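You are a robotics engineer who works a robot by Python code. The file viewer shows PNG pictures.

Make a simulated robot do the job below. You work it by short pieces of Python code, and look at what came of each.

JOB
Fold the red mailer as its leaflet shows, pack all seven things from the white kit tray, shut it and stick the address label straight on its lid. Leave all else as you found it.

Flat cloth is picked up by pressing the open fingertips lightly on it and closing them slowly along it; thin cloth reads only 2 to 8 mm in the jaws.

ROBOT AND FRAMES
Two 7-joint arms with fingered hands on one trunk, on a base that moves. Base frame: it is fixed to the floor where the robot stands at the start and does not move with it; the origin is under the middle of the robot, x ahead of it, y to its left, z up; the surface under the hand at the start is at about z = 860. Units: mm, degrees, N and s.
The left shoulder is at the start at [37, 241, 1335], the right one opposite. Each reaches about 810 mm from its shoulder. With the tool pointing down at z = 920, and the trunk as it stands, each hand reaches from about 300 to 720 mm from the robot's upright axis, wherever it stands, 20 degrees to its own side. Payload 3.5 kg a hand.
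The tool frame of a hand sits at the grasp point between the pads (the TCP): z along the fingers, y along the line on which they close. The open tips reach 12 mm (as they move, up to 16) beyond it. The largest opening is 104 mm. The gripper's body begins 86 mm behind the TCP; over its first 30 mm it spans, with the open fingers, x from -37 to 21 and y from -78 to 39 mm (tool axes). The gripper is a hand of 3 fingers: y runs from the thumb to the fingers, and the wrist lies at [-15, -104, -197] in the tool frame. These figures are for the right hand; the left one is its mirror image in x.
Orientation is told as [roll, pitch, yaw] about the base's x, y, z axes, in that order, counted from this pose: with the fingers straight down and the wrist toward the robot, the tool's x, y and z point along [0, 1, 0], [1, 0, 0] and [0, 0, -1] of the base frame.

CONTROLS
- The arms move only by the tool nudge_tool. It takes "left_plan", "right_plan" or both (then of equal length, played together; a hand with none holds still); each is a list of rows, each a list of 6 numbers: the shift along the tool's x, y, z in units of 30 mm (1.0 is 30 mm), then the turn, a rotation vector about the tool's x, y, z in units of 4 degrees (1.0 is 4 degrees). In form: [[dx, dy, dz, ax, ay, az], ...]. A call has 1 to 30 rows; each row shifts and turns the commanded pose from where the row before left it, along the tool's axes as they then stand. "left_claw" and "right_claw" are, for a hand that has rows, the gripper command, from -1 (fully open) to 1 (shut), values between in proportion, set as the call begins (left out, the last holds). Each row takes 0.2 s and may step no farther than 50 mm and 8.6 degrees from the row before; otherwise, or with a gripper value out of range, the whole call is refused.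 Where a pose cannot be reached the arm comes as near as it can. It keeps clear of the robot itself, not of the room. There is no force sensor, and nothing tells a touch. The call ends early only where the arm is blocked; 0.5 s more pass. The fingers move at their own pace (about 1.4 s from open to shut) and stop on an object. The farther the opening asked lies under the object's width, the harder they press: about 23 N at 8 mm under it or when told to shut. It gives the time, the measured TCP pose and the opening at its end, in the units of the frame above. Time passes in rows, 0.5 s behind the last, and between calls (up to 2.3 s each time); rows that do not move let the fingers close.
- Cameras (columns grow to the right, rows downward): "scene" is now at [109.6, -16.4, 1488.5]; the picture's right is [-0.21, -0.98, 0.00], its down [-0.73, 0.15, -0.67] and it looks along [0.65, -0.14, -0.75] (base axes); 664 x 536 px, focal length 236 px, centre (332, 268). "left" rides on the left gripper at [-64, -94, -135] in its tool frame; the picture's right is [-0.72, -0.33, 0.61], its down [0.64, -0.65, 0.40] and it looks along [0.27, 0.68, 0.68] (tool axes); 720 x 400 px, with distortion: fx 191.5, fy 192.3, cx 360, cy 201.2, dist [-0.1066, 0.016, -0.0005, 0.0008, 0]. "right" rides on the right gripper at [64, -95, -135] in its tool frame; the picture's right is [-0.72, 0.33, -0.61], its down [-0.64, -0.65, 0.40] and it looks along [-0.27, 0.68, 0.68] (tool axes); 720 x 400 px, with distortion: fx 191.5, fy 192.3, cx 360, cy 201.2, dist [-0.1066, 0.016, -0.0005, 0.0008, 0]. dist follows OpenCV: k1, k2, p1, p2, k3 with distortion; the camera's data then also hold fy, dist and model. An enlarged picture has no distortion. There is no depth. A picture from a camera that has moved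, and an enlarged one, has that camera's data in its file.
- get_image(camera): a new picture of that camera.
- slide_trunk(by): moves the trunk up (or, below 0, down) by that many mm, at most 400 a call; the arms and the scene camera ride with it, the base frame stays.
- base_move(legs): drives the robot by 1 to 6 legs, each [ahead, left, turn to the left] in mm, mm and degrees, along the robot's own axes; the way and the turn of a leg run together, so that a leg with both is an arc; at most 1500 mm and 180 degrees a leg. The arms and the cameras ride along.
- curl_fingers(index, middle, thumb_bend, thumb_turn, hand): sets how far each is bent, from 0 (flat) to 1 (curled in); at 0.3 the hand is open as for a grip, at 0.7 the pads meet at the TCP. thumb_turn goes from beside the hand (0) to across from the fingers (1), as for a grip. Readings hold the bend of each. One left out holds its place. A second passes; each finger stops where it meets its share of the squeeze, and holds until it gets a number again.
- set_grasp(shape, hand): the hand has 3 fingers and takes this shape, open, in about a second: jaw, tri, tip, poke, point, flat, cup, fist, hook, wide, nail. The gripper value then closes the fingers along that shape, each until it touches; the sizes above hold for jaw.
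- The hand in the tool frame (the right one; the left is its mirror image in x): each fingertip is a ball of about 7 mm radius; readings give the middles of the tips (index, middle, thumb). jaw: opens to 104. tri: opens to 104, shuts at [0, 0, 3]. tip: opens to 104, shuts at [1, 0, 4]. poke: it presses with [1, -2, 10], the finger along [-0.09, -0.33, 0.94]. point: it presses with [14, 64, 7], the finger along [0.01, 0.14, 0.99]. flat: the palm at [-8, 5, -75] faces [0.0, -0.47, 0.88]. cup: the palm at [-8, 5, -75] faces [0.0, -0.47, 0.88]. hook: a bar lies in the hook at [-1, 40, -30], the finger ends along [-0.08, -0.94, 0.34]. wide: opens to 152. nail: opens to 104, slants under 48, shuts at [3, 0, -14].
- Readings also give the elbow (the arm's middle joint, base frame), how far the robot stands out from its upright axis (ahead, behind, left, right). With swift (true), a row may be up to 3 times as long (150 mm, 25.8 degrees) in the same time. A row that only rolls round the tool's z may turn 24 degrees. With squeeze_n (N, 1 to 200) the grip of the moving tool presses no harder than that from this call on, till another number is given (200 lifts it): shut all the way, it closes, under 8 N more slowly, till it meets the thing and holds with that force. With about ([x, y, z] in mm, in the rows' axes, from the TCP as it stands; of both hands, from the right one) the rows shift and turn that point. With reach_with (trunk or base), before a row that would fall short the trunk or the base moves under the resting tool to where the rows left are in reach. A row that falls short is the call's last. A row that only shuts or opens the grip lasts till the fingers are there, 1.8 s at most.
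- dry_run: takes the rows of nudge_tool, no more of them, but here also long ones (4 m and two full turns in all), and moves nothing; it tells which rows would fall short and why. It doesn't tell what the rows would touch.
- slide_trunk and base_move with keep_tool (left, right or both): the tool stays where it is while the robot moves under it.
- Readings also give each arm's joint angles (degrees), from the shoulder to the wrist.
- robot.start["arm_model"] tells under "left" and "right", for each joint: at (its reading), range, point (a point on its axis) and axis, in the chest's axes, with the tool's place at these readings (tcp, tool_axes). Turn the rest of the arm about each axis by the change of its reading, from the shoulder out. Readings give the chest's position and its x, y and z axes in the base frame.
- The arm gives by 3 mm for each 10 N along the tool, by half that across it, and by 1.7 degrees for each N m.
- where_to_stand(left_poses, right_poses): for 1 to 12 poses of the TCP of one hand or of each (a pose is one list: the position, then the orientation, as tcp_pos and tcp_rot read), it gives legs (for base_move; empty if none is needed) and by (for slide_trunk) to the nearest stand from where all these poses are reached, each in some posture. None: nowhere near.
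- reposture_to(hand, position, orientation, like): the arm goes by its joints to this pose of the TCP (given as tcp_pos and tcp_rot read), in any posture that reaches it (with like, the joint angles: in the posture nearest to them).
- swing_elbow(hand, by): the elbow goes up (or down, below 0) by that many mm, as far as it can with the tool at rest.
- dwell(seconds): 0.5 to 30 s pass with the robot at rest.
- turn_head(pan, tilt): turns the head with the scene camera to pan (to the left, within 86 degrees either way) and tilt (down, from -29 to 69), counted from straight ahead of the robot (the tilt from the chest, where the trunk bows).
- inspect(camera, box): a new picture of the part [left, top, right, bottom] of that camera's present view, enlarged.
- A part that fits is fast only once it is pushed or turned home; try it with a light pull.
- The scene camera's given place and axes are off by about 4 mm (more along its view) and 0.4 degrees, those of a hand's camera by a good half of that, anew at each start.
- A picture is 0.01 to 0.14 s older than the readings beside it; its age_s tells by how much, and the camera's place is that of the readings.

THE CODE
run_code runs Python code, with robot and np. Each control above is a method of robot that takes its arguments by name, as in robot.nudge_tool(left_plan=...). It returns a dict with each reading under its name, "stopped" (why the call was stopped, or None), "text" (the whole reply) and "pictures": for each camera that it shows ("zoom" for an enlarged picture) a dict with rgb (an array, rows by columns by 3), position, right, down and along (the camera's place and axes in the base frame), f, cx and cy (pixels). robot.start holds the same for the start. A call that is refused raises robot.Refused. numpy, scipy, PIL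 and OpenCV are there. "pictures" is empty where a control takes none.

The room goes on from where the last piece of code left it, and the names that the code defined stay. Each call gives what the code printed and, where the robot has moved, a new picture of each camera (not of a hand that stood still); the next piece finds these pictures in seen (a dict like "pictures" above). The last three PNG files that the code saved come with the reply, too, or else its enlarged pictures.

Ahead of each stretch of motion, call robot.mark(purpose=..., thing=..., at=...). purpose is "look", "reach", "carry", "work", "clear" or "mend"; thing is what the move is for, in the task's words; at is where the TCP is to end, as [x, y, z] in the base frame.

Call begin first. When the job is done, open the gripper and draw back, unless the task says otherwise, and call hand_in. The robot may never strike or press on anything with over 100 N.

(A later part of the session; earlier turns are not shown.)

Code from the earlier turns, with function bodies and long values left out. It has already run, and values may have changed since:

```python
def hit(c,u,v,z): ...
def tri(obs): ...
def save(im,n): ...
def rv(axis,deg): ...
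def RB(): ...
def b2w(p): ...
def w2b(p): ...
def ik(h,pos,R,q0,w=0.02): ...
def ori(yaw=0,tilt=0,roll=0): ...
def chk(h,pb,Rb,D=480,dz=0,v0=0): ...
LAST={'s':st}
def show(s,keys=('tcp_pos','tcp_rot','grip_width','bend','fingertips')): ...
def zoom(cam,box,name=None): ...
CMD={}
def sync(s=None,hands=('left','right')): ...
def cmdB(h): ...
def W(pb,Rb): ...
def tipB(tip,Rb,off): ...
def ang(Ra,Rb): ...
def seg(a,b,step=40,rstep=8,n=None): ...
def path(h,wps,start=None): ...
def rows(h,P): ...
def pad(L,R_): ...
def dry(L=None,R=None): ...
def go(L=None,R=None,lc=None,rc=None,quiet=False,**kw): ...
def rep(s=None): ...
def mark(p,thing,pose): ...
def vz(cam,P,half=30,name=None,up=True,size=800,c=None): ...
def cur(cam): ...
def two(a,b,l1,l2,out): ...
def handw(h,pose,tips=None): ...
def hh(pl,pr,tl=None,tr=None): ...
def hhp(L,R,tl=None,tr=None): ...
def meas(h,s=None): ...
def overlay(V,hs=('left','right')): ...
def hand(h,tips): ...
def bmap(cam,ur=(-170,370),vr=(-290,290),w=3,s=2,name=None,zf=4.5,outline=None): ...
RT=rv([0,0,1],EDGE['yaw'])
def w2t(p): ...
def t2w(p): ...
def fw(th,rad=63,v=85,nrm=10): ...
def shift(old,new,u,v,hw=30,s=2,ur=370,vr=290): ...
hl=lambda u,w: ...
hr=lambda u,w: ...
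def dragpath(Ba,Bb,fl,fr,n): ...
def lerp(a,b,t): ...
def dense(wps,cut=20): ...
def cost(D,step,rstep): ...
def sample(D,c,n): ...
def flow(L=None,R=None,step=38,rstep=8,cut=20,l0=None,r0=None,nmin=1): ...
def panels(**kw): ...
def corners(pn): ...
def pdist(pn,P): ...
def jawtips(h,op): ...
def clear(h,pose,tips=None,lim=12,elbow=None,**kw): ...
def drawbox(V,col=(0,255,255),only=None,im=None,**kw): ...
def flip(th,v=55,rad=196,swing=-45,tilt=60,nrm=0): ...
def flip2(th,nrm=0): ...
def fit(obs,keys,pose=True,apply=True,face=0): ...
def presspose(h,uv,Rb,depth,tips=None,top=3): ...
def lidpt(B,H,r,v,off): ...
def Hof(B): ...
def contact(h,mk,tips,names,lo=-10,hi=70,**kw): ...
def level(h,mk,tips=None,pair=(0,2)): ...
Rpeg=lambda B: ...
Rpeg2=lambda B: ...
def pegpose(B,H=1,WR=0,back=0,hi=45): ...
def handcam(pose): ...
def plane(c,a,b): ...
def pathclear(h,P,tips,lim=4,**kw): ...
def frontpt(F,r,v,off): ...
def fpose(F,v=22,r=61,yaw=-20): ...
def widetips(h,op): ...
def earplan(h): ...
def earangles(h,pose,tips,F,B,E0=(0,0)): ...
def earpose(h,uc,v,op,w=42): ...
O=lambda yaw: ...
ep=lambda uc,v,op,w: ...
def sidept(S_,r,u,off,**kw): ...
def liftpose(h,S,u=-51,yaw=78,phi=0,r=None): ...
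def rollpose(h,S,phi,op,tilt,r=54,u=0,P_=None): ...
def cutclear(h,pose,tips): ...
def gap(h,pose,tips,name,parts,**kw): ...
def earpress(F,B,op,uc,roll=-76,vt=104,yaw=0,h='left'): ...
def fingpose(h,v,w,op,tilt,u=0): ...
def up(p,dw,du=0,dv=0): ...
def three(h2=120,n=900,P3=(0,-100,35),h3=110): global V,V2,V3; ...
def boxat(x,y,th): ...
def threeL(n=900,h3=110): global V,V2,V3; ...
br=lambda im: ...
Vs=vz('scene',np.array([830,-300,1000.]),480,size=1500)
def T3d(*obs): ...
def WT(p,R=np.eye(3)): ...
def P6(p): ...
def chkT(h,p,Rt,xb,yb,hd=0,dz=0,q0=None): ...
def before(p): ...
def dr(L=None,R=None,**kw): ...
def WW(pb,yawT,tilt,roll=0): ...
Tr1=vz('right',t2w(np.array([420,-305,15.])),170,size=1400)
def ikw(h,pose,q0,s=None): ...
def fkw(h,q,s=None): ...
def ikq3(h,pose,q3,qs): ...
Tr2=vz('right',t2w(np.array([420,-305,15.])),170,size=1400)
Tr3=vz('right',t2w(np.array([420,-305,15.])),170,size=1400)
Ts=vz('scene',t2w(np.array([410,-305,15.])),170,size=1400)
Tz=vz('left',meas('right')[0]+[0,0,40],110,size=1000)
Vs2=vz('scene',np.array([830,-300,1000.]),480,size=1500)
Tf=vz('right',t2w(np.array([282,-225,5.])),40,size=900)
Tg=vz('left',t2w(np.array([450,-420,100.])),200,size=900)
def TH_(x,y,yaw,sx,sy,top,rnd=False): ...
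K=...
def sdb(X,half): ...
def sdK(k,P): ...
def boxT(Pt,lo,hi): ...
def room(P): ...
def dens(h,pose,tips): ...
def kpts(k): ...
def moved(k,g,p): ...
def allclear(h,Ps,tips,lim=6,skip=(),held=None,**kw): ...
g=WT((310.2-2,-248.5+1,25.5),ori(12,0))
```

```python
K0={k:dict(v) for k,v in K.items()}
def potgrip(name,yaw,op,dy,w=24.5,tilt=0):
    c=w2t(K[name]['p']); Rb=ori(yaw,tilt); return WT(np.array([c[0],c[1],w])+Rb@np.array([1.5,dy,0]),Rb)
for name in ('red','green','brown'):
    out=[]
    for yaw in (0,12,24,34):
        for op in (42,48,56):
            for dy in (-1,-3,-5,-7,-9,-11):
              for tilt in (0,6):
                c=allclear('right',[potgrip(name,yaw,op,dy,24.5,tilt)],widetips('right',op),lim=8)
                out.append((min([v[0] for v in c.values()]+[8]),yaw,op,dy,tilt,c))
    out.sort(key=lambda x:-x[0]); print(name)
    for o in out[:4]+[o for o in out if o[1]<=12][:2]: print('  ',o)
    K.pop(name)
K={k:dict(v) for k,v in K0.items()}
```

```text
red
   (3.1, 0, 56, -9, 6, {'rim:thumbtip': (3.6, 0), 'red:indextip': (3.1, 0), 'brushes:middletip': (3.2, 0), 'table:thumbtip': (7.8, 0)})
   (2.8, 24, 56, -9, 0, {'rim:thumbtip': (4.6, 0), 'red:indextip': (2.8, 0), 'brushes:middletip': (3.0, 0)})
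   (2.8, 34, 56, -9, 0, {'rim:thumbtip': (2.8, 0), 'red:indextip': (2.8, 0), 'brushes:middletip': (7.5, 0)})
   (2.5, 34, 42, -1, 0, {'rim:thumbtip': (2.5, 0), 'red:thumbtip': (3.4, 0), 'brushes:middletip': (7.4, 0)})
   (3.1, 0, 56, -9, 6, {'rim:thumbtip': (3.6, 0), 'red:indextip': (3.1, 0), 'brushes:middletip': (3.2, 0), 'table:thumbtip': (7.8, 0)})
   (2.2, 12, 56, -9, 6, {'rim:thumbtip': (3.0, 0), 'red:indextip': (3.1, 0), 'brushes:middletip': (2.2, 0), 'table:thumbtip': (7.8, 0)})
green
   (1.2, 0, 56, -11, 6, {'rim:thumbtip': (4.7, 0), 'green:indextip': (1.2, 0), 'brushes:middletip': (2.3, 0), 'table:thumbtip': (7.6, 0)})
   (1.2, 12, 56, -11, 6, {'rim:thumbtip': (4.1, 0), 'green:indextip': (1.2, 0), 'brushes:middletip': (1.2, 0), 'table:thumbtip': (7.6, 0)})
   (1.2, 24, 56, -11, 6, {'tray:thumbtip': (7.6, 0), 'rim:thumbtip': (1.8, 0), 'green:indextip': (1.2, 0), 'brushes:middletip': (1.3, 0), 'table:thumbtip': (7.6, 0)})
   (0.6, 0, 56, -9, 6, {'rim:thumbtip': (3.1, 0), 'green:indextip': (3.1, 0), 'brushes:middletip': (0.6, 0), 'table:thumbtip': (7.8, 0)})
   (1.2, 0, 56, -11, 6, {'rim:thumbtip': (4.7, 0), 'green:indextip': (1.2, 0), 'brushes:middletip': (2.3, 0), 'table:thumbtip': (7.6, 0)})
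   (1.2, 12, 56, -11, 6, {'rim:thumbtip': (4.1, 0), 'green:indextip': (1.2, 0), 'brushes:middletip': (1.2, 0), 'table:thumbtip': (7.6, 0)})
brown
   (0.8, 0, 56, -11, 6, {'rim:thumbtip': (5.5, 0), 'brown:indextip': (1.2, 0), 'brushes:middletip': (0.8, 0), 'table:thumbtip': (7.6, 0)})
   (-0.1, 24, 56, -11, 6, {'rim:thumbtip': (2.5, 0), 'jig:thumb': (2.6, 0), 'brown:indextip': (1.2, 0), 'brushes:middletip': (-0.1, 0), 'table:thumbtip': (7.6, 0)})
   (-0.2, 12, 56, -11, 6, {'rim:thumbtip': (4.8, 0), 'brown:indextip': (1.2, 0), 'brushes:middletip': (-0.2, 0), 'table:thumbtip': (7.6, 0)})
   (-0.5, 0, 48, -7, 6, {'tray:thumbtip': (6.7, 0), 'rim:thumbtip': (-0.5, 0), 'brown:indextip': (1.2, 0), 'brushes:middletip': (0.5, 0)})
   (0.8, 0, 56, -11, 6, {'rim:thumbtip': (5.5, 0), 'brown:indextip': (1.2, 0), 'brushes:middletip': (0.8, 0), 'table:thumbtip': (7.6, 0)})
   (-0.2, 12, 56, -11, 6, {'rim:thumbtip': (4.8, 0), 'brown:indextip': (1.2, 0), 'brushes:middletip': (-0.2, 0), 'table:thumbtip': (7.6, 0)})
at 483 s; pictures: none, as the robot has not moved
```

```python
print('floor',[w2t(tri([(Tr3,*a),(Ts,*b)])[0]).round(1) for a,b in (((419,443),(356,484)),((874,375),(795,318)),((835,614),(828,555)),((511,856),(610,812)))])
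OP=lambda op:1-2*op/152
def potway(name,yaw=0):
    a=potgrip(name,yaw,46,-3,34); return [up(a,30),a,potgrip(name,yaw,46,-8.3,24.3)]
wp=potway('red',8); _,Ra=flow(R=wp[:2],step=30,cut=20); _,Rb_=flow(R=wp[2:],r0=Ra[-1],step=6); R=Ra+Rb_
mL=meas('left'); Lrest=W((-35,215,130),ori(-75,0))
L,_=flow(L=[up(mL,62,dv=-8),Lrest],step=32,cut=25); L=[CMD['left']]*2+L
print(len(L),len(R),allclear('right',R,widetips('right',46)),allclear('right',R[:2],widetips('right',100),lim=15),allclear('left',L[2:],widetips('left',44),lim=10))
L,R=pad(L,R); t=dr(L,R); print(t)
if t.startswith('every'):
    mark('reach','red pot',R[-1]); s=go(L=L,R=R,lc=OP(44),rc=OP(46))
    Va=vz('right',K['red']['p']+[0,0,15],70,size=900); Vb=vz('left',b2w(np.array([0,60,30.])),150,size=900); save(np.hstack([Va['rgb'],Vb['rgb']]),'a.png')
```

```text
floor [array([ 466.5, -237.3,    5.8]), array([ 476.9, -365.7,   -2.6]), array([ 398.7, -334.7,    0. ]), array([ 348.8, -252.2,    5.2])]
8 7 {'red:indextip': (-1.3, 6), 'brushes:middletip': (2.4, 6), 'rim:thumbtip': (3.0, 6)} {} {'innerL:middletip': (8.4, 0)}
every row is in reach
t 485.0 stopped None
L B [-36.5 217.5 131.5] rpy [  0.1  -0.3 -75.2] err [-1.5  2.5  1.5] [-0.3 -0.2 -0.2] w 45.6 wide [0.53, 0.52, 0.53, 1.0] q [ 114   62 -148  115  -54   22  117]
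   tips [[-6.1, 29.5, 3.5], [11.0, 31.8, 4.2], [0.2, -29.9, 3.9]] B [[-34.9, 187.4, 128.1], [-17.7, 189.5, 127.5], [-44.0, 246.4, 127.4]]
R B [  92.  -215.1   24.6] rpy [0.1 0.  9.9] err [-2.8  1.9  0.3] [ 0.1  0.  -0.2] w 46.3 wide [0.53, 0.53, 0.52, 1.0] q [ 56  45 -90 100  20 -52  73]
   tips [[6.2, 29.5, 3.6], [-11.0, 30.8, 4.2], [0.0, -30.8, 2.6]] B [[120.0, -203.9, 21.0], [124.2, -220.6, 20.4], [61.6, -220.4, 22.0]]
at 485 s; pictures: scene, right, left, a.png
```

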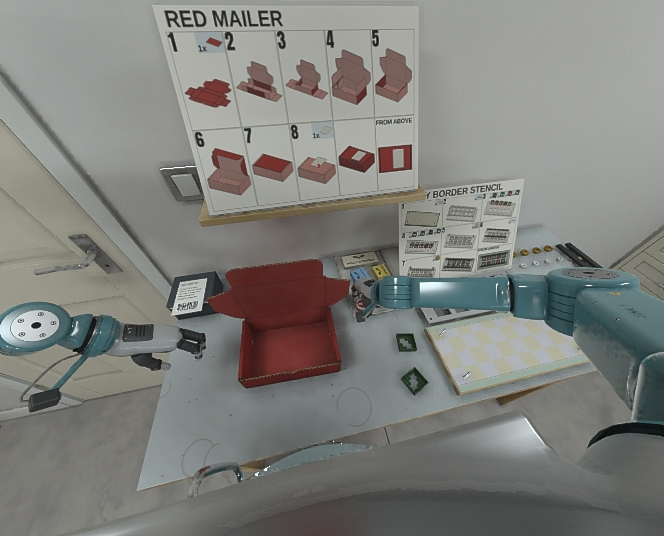

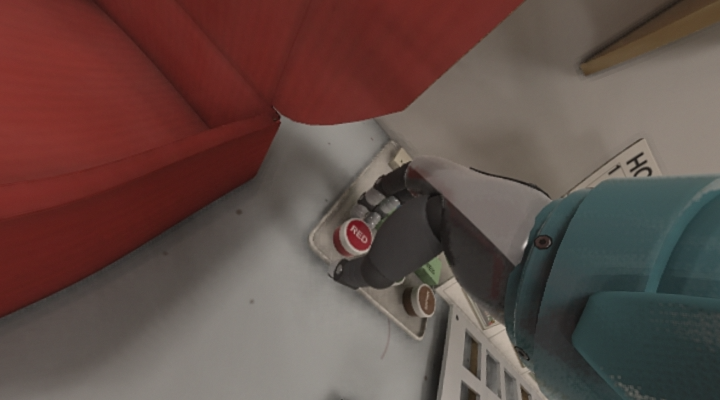

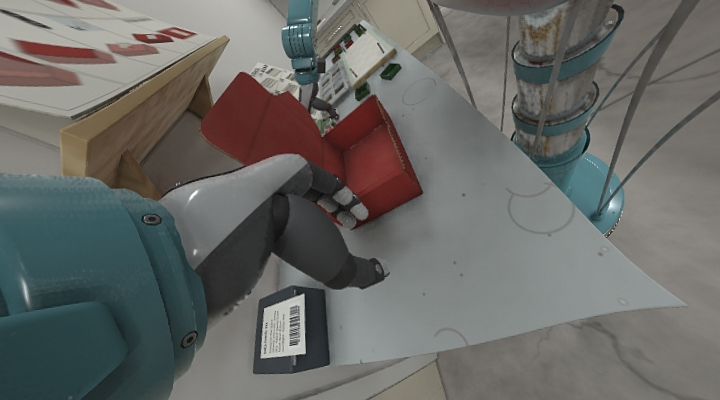

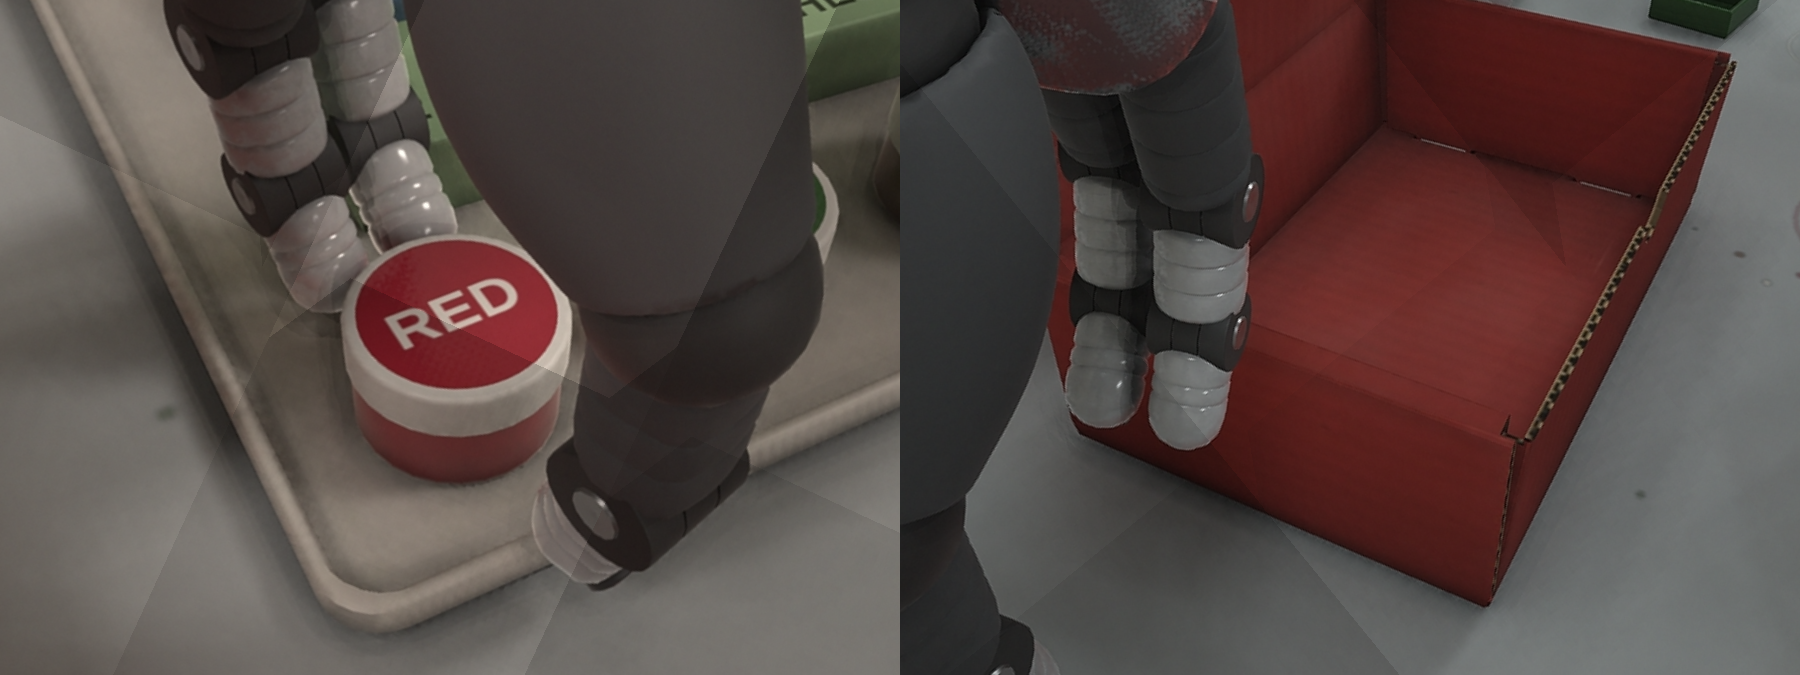

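```python
ERR={'left':[],'right':[]}
def logerr(h):
    s=LAST['s']; ERR[h].append(np.array(s[h+'_tcp_pos'])-CMD[h][0])
def fixerr(h):
    e=np.mean(ERR[h],0); CMD[h]=(CMD[h][0]+e,CMD[h][1]); ERR[h].clear(); return e.round(1)
logerr('right')
mark('work','red pot',CMD['right']); s=go(R=[CMD['right']],rc=1,squeeze_n=12); logerr('right'); print(ERR)
def potc(V_,px,z=886.2): return hit(V_,*px,z)
Va=vz('right',K['red']['p']+[0,0,15],70,size=900); save(Va['rgb'],'a.png')
print('before',w2t(potc(Va,(453,314))))
```

```text
t 486.4 stopped None
L B [-37.1 217.9 131.5] rpy [ -0.   -0.3 -75.1] err [-2.1  2.9  1.5] [-0.3 -0.1 -0.1] w 44.7 wide [0.53, 0.53, 0.53, 1.0] q [ 114   62 -148  115  -54   22  117]
   tips [[-6.1, 29.5, 3.5], [11.1, 28.6, 3.6], [0.2, -29.9, 3.9]] B [[-35.4, 187.8, 128.2], [-19.0, 193.1, 128.0], [-44.6, 246.8, 127.4]]
R B [  91.9 -214.9   25. ] rpy [0.1 0.  9.9] err [-2.8  2.1  0.7] [ 0.1  0.  -0.2] w 27.7 wide [0.6, 0.6, 0.59, 1.0] q [ 56  45 -90 100  20 -52  73]
   tips [[5.9, 19.2, 3.5], [-11.1, 20.2, 4.0], [0.8, -23.4, 3.0]] B [[109.8, -205.8, 21.5], [113.7, -222.3, 21.0], [68.8, -218.1, 22.0]]
{'left': [], 'right': [array([-2.5,  2.3,  0.3]), array([-2.5,  2.5,  0.7])]}
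before [ 307.4 -247.6   26.2]
at 486 s; pictures: scene, right, a.png
```

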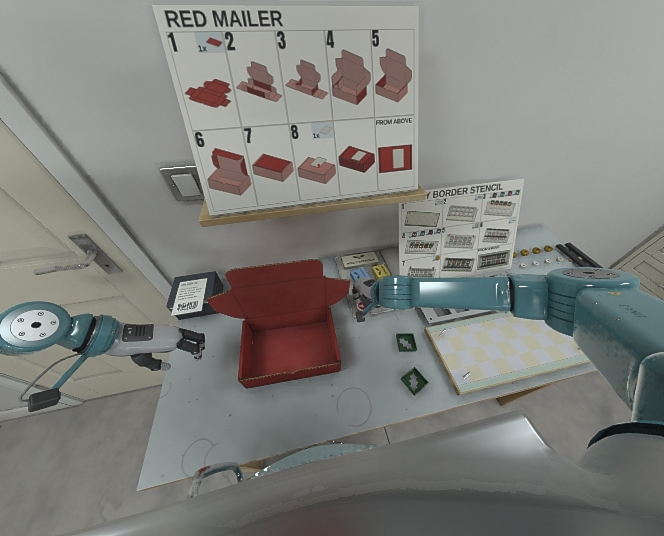

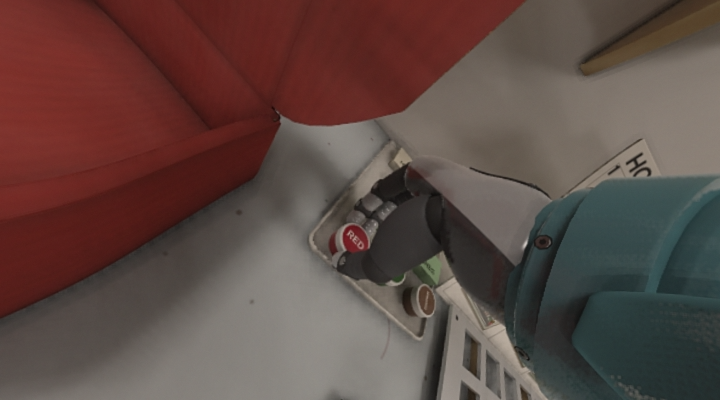

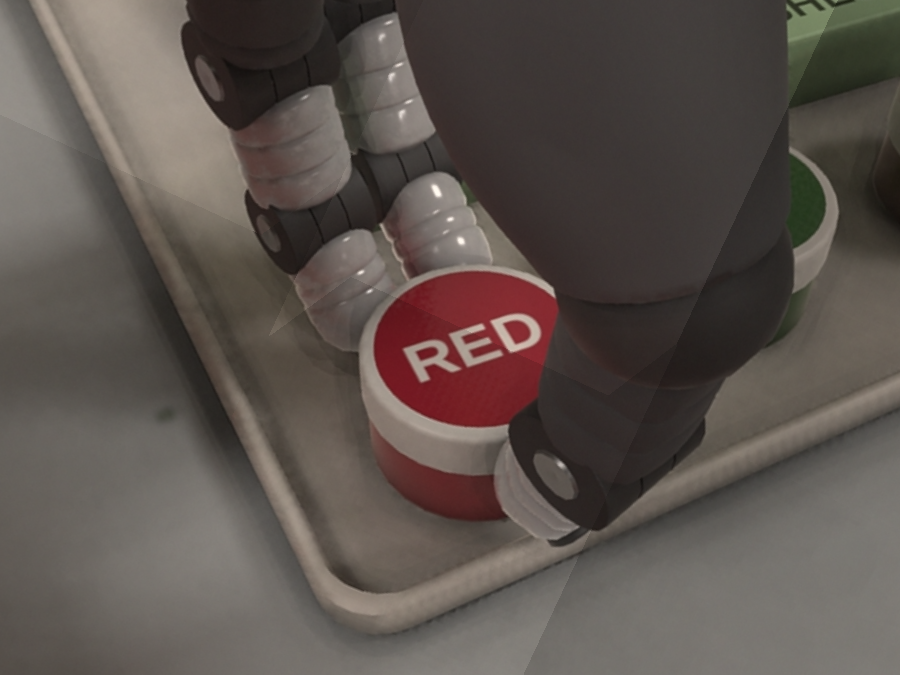

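```python
print(fixerr('right')); ERR['left']=[np.array(LAST['s']['left_tcp_pos'])-CMD['left'][0]]; print(fixerr('left'))
c=potc(Va,(473,346)); K['red']['p']=np.array([c[0],c[1],862.5]); g=CMD['right']; print('in hand',(c-g[0])@g[1])
def placepose(name,g,u,v,w0,yaw=0,tilt=0):
    "hand pose that stands the held thing at (u,v) with its base at w0, turned to yaw in the box frame"
    k=K[name]
    if k['rnd']: Rn=RB()@ori(yaw,tilt); Q=Rn@g[1].T
    else: Q=RB()@rv([0,0,1],yaw)@k['R'].T; Rn=Q@g[1]
    return (b2w(np.array([u,v,w0],float))-Q@(k['p']-g[0]),Rn)
def carryway(g,p,top=None,via=(25,-205)):
    top=top or (w2b(g[0])[2]+83); pb=w2b(p[0]); mid=lerp(g,p,.5)[1]
    return [up(g,30,du=-3),(b2w(np.array([via[0],via[1],top-12])),mid),(b2w(np.array([pb[0],-135,top])),p[1]),(b2w(np.array([pb[0],pb[1],top])),p[1]),up(p,12)]
def carryrows(g,p,**kw):
    _,Ra=flow(R=carryway(g,p,**kw),step=36,cut=28,r0=g); _,Rb_=flow(R=[p],r0=Ra[-1],step=6.5); return Ra+Rb_
p=placepose('red',g,-23.5,52,2.6)
R=carryrows(g,p); print(len(R),w2b(p[0]),allclear('right',R[1:],widetips('right',32),lim=8,held=('red',g)),allclear('right',[p],widetips('right',42),lim=8),hhp(None,R))
t=dr(R=R); print(t)
```

```text
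[-2.5  2.4  0.5]
[-1.7  3.1  1.5]
in hand [-1.6  1.2 -1.4]
15 [-24.7  53.6  24.9] {'floor:HELD': (0.0, 13), 'front:thumb': (4.5, 13), 'table:HELD': (2.6, 13)} {'front:thumb': (2.1, 0)} (75.8, 'index', 'cam', 14)
every row is in reach
at 486 s; pictures: scene
```

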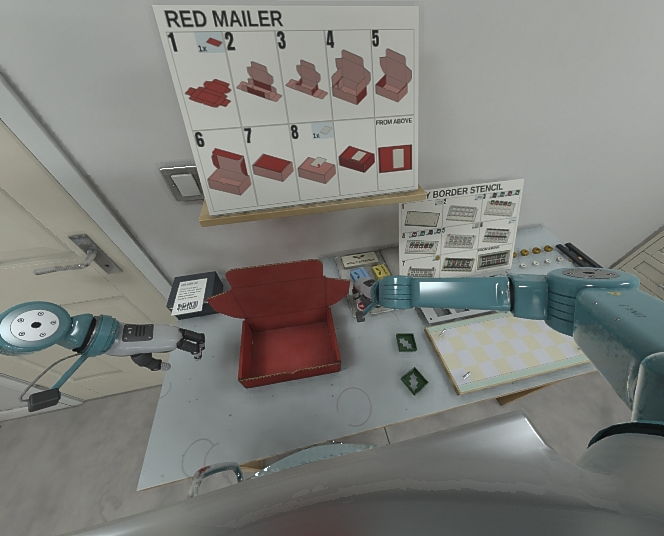

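```python
V=vz('scene',b2w(np.array([0,0,50.])),190,size=1200); save(drawbox(V),'a.png')
V3=vz('left',b2w(np.array([-20,40,40.])),160,size=1000); save(drawbox(V3),'b.png')
```

```text
at 486 s; pictures: a.png, b.png
```

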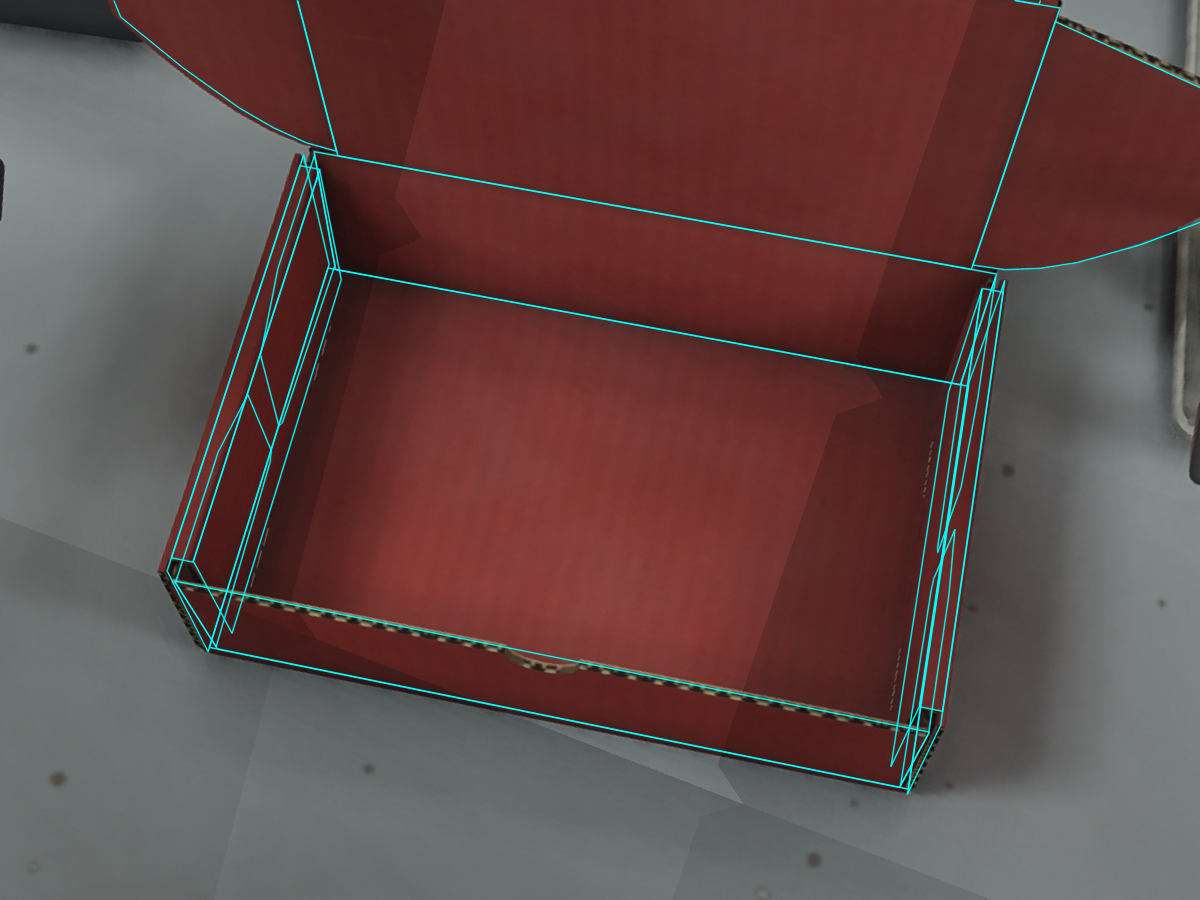

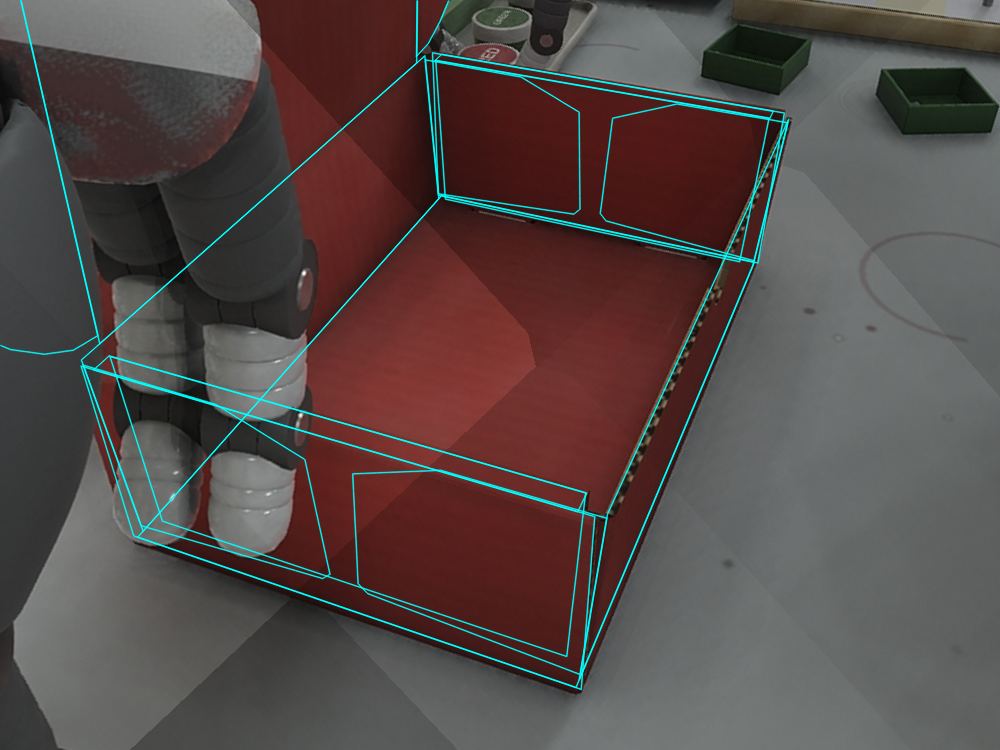

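```python
mark('carry','red pot',p); s=go(R=R); logerr('right'); K['red']=moved(K['red'],g,p)
def lookin(n=900):
    global Va,Vb
    Va=vz('right',meas('right')[0]+[0,0,-5],75,size=n); Vb=vz('left',b2w(np.array([-10,10,25.])),120,size=n); save(np.hstack([Va['rgb'],Vb['rgb']]),'a.png')
lookin()
```

```text
t 489.9 stopped None
L B [-37.  217.9 131.6] rpy [ -0.   -0.3 -75.1] err [0.1 0.  0.1] [-0.3 -0.1 -0.1] w 44.7 wide [0.53, 0.53, 0.53, 1.0] q [ 113   62 -148  115  -54   22  117]
   tips [[-6.1, 29.5, 3.5], [11.1, 28.6, 3.6], [0.2, -29.9, 3.9]] B [[-35.3, 187.8, 128.3], [-18.9, 193.1, 128.1], [-44.5, 246.8, 127.5]]
R B [-23.6  52.8  25.4] rpy [-0.1  0.   0. ] err [ 1.1 -0.8  0.5] [-0.1 -0.   0. ] w 27.3 wide [0.61, 0.6, 0.59, 1.0] q [ 48  -1 -95  88   8 -90  96]
   tips [[6.0, 18.8, 5.2], [-11.1, 20.2, 4.0], [0.1, -22.2, 2.9]] B [[-4.8, 58.8, 20.2], [-3.4, 41.7, 21.4], [-45.8, 52.9, 22.5]]
at 490 s; pictures: scene, right, a.png
```

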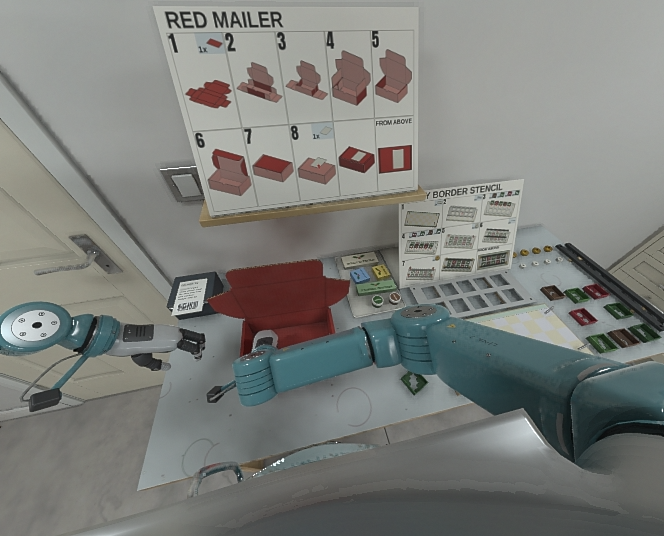

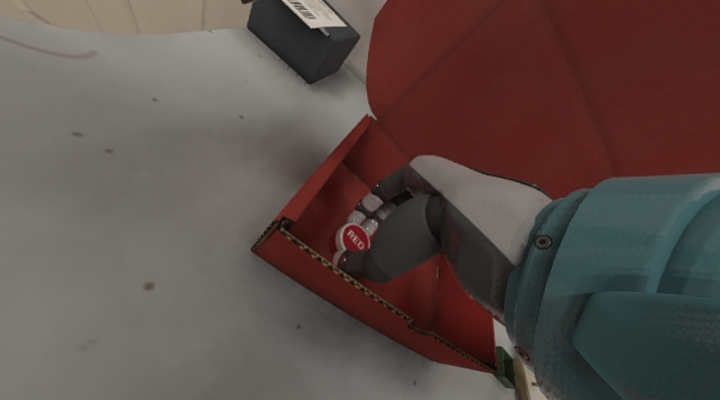

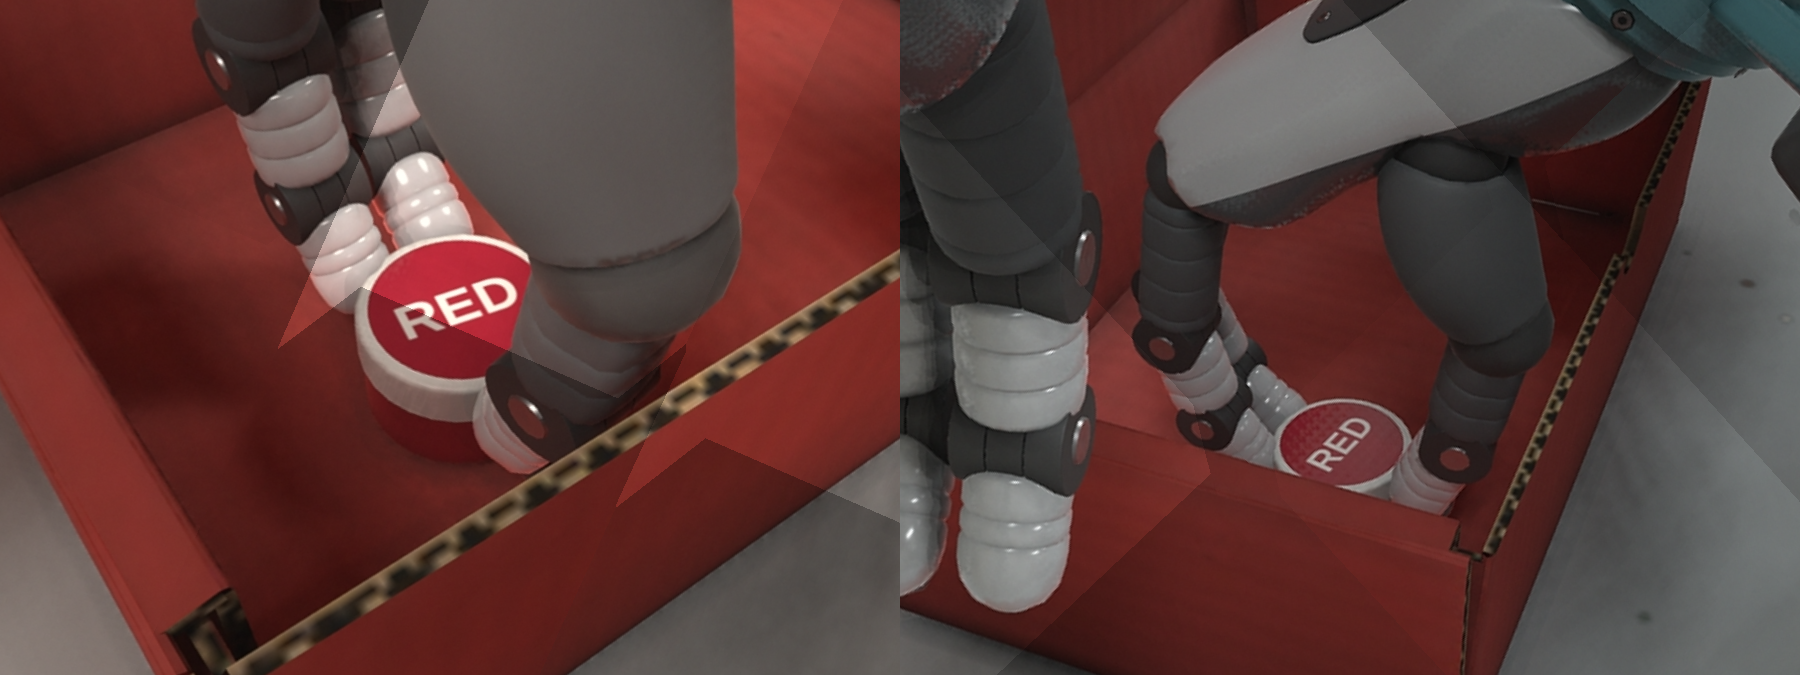

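```python
Lab1=vz('right',t2w(np.array([410,236,60.])),110,size=1200); Lab1L=vz('left',t2w(np.array([410,236,60.])),110,size=1200)
def potway(name,yaw=0):
    a=potgrip(name,yaw,44,-2,34); return [up(a,30),a,potgrip(name,yaw,44,-7,24.3)]
def backway(p,wp,top=97,via=(20,-215)):
    pb=w2b(p[0]); mid=lerp(p,wp[0],.6)[1]
    return [up(p,26),(b2w(np.array([pb[0]+3,pb[1],top])),p[1]),(b2w(np.array([pb[0]+3,-140,top])),p[1]),(b2w(np.array([via[0],via[1],top-6])),mid)]+wp
def reachrows(p,wp,fine=6,**kw):
    _,Ra=flow(R=backway(p,wp[:-1],**kw),step=38,cut=26); _,Rb_=flow(R=wp[-1:],r0=Ra[-1],step=fine); return [CMD['right']]+Ra+Rb_
R=reachrows(CMD['right'],potway('green',0),via=(20,-235))
print(len(R),allclear('right',R[1:],widetips('right',44),lim=7)); t=dr(R=R); print(t)
if t.startswith('every'):
    mark('reach','green pot',R[-1]); s=go(R=R,rc=OP(44)); logerr('right')
    Va=vz('right',K['green']['p']+[0,0,15],70,size=900); save(Va['rgb'],'a.png'); save(np.hstack([Lab1['rgb'],Lab1L['rgb']]),'b.png')
```

```text
16 {'green:indextip': (-1.0, 14), 'brushes:middletip': (0.7, 14), 'rim:thumbtip': (2.0, 14)}
every row is in reach
t 494.3 stopped None
L B [-36.9 217.8 131.6] rpy [ -0.   -0.3 -75.1] err [ 0.2 -0.1  0.1] [-0.3 -0.1 -0.1] w 44.7 wide [0.53, 0.53, 0.53, 1.0] q [ 113   62 -148  115  -54   22  117]
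   tips [[-6.1, 29.5, 3.5], [11.1, 28.6, 3.6], [0.2, -29.9, 3.9]] B [[-35.2, 187.7, 128.3], [-18.8, 193.0, 128.1], [-44.4, 246.7, 127.5]]
R B [  98.6 -269.1   25.9] rpy [ 0.  -0.3  2. ] err [-0.1 -1.3  1.6] [ 0.  -0.3 -0.1] w 43.3 wide [0.53, 0.53, 0.53, 1.0] q [ 55  50 -90 100  20 -52  77]
   tips [[6.1, 29.3, 4.2], [-10.9, 28.8, 3.7], [0.3, -29.8, 2.7]] B [[127.7, -262.0, 21.9], [127.8, -279.0, 22.4], [68.8, -269.9, 23.0]]
at 494 s; pictures: scene, right, a.png
```

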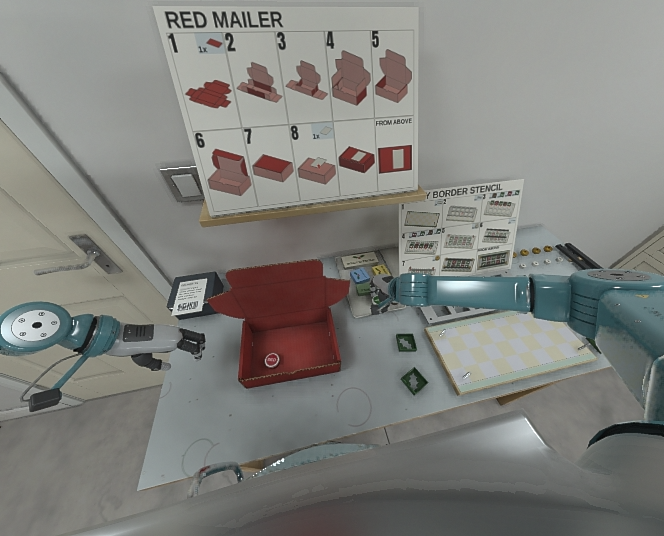

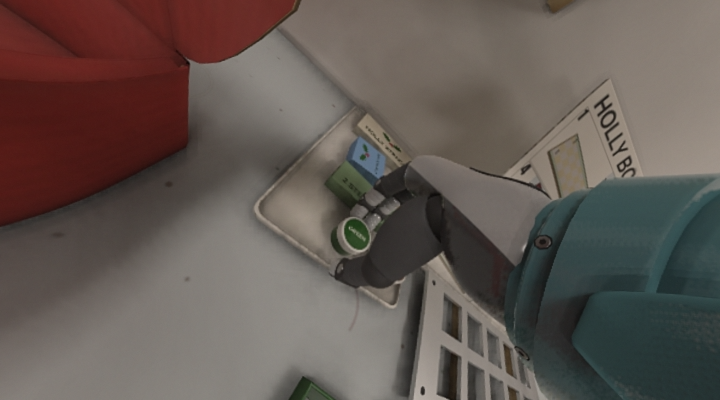

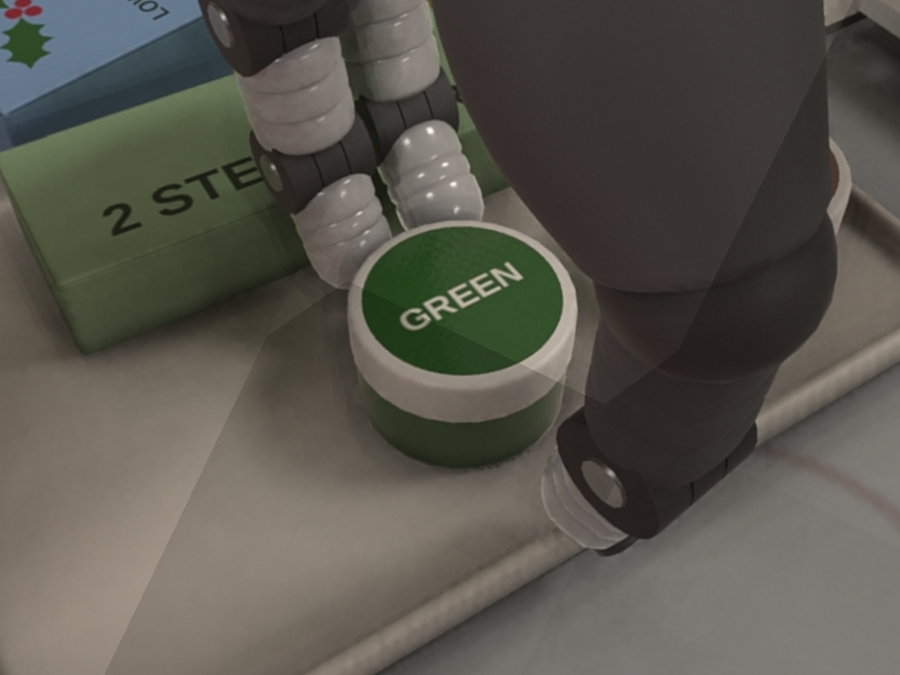

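```python
def potjob(name,u,v):
    global g,p
    mark('work',name+' pot',CMD['right']); s=go(R=[CMD['right']],rc=1,squeeze_n=12,quiet=True); logerr('right'); print(s['right_grip_width'],s['right_fingertips'])
    if not 22<s['right_grip_width']<34: return False
    g=CMD['right']; tp=np.array(s['right_fingertips']); yc=((tp[0,1]+tp[1,1])/2+tp[2,1])/2+3.0
    c=g[0]+g[1]@np.array([-1.6,yc,0]); K[name]['p']=np.array([c[0],c[1],862.5])
    p=placepose(name,g,u,v,2.6); R=carryrows(g,p,via=(25,-225))
    print(len(R),allclear('right',R[1:],widetips('right',32),lim=6,held=(name,g))); t=dr(R=R); print(t)
    if not t.startswith('every'): return False
    mark('carry',name+' pot',p); go(R=R); logerr('right'); K[name]=moved(K[name],g,p); return True
Vr_=vz('scene',b2w(np.array([-24,52,27.])),50,size=500); save(Vr_['rgb'],'b.png')
ok=potjob('green',-25.5,1); lookin(); print(ERR)
```

```text
28.0 [[6.0, 19.5, 2.9], [-11.2, 19.8, 3.3], [0.0, -21.5, 3.2]]
14 {'front:thumb': (1.6, 12), 'floor:HELD': (0.0, 12), 'table:HELD': (2.6, 12)}
every row is in reach
t 499.1 stopped None
L B [-37.  217.9 131.5] rpy [ -0.   -0.3 -75.1] err [0.1 0.  0. ] [-0.3 -0.1 -0.1] w 44.7 wide [0.53, 0.53, 0.53, 1.0] q [ 113   62 -148  115  -54   22  117]
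   tips [[-6.1, 29.5, 3.5], [11.1, 28.6, 3.6], [0.2, -29.9, 3.9]] B [[-35.3, 187.8, 128.2], [-18.9, 193.1, 128.0], [-44.5, 246.8, 127.4]]
R B [-24.9   1.6  24.4] rpy [-0.1 -0.3 -0.2] err [ 2.7 -1.   0. ] [-0.1 -0.3 -0.2] w 27.4 wide [0.6, 0.6, 0.59, 1.0] q [ 48   9 -96  99   8 -90  97]
   tips [[5.3, 19.7, 4.3], [-11.2, 19.8, 3.3], [0.0, -21.5, 3.2]] B [[-5.2, 6.8, 20.2], [-5.1, -9.7, 21.2], [-46.4, 1.6, 21.1]]
{'left': [], 'right': [array([ 0.9, -1. ,  0.5]), array([-0.3, -1.3,  1.6]), array([-0.4, -1.3,  1.8]), array([ 2.5, -1.4,  0. ])]}
at 499 s; pictures: scene, right, b.png, a.png
```

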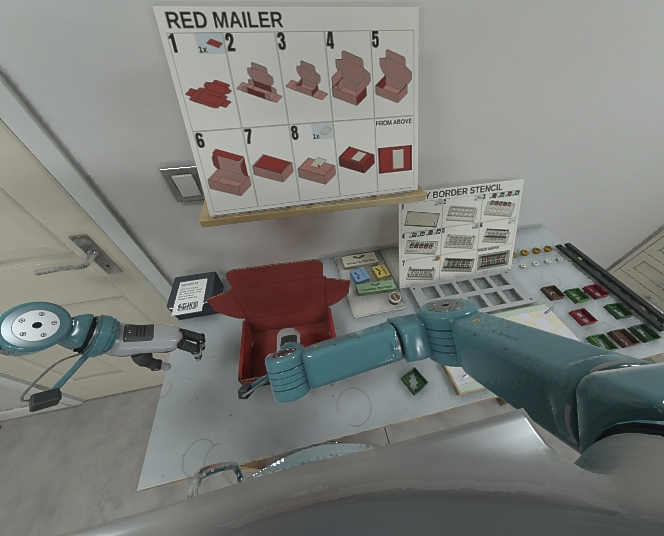

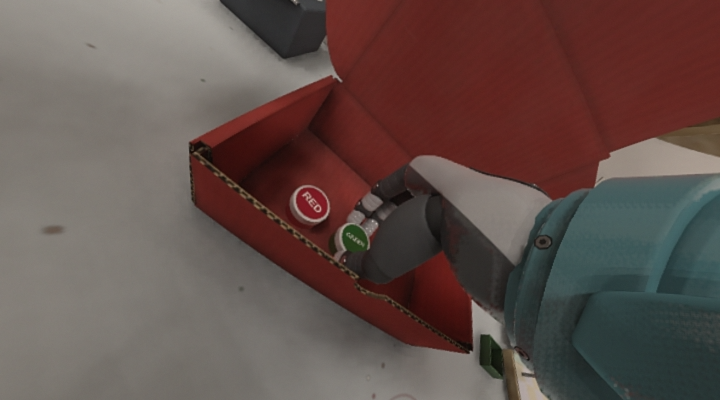

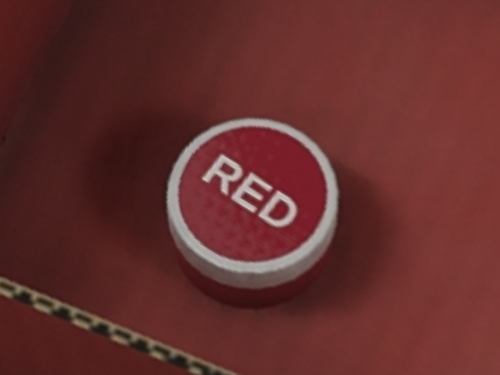

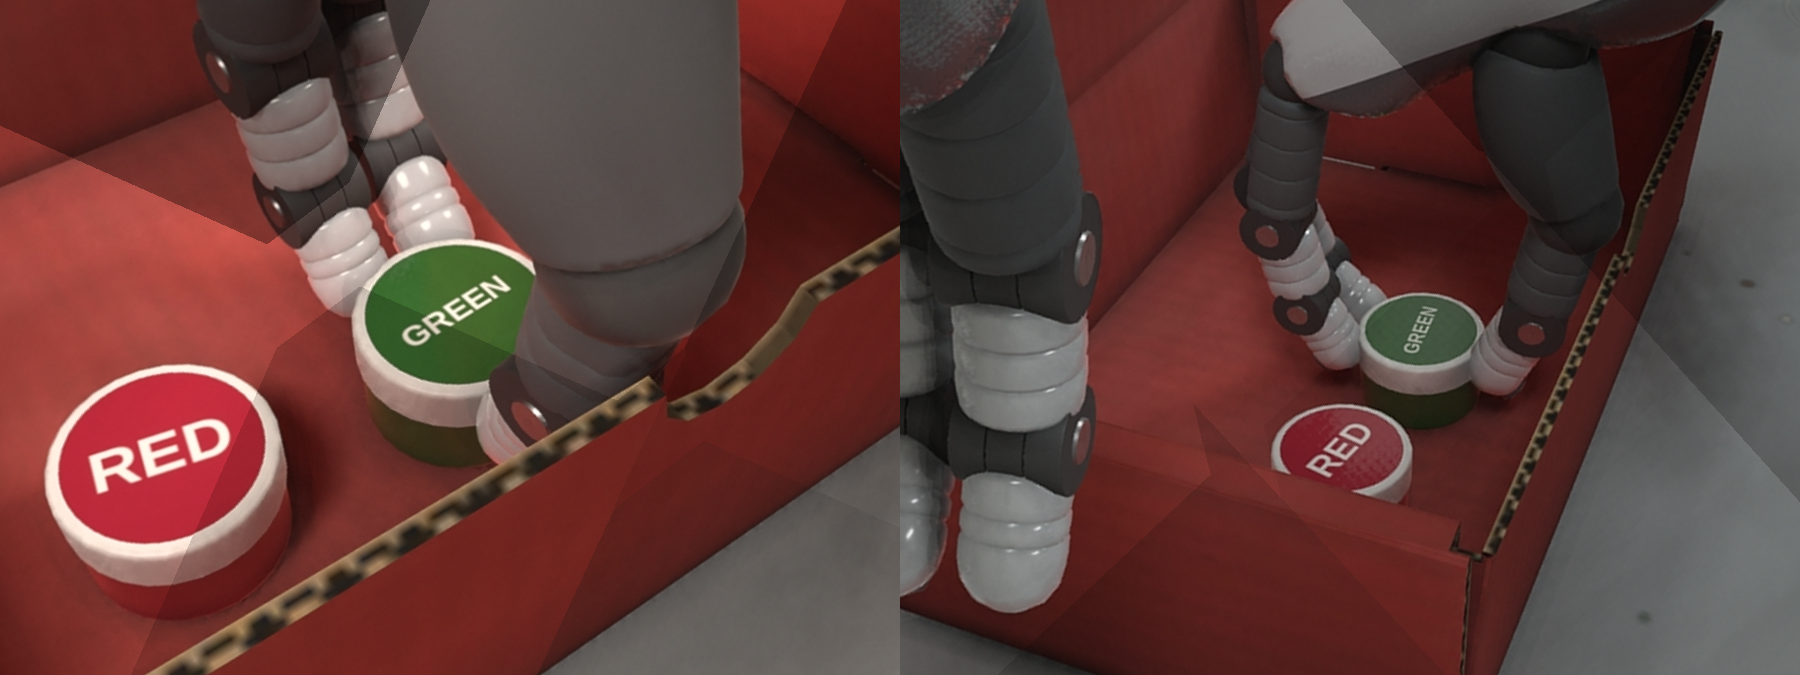

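```python
print(fixerr('right'))
for nm,a,b in (('red',(163,456),(442,453)),('green',(455,313),(520,331))):
    c=tri([(Va,*a),(Vb,*b)])[0]; print(nm,w2b(c)); K[nm]['p']=np.array([c[0],c[1],863.])
print(w2b(hit(Vr_,253,193,886.5)))
R=reachrows(CMD['right'],potway('brown',0),via=(20,-270))
print(len(R),allclear('right',R[1:],widetips('right',44),lim=7)); t=dr(R=R); print(t)
if t.startswith('every'):
    mark('reach','brown pot',R[-1]); s=go(R=R,rc=OP(44)); logerr('right')
    Va=vz('right',K['brown']['p']+[0,0,15],70,size=900); save(Va['rgb'],'a.png'); save(Lab1['rgb'],'b.png'); save(Lab1L['rgb'],'c.png')
```

```text
[ 0.7 -1.2  1. ]
red [-24.3  52.   24.9]
green [-26.5   1.6  26.4]
[-24.7  51.1  26.5]
16 {'front:thumbtip': (5.1, 0), 'brown:indextip': (-1.0, 14), 'brushes:middletip': (-0.5, 14), 'rim:thumbtip': (2.2, 14)}
every row is in reach
t 503.7 stopped None
L B [-36.7 216.4 130.8] rpy [ -0.   -0.3 -75.1] err [ 0.4 -1.5 -0.7] [-0.3 -0.1 -0.1] w 44.7 wide [0.53, 0.53, 0.53, 1.0] q [ 114   62 -148  115  -54   22  117]
   tips [[-6.1, 29.5, 3.5], [11.1, 28.6, 3.6], [0.2, -29.9, 3.9]] B [[-35.0, 186.3, 127.5], [-18.6, 191.6, 127.3], [-44.2, 245.3, 126.7]]
R B [  99.8 -321.9   24.1] rpy [ 0.1 -0.3  1.9] err [-0.2  1.5 -0.2] [ 0.1 -0.3 -0.2] w 41.0 wide [0.53, 0.53, 0.54, 1.0] q [ 56  57 -91  99  22 -44  74]
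   tips [[6.4, 28.0, 4.0], [-10.8, 29.2, 4.1], [-0.5, -30.5, 3.0]] B [[127.6, -314.5, 20.3], [129.4, -331.7, 20.1], [69.4, -323.4, 20.9]]
at 504 s; pictures: scene, right, a.png, b.png, c.png
```

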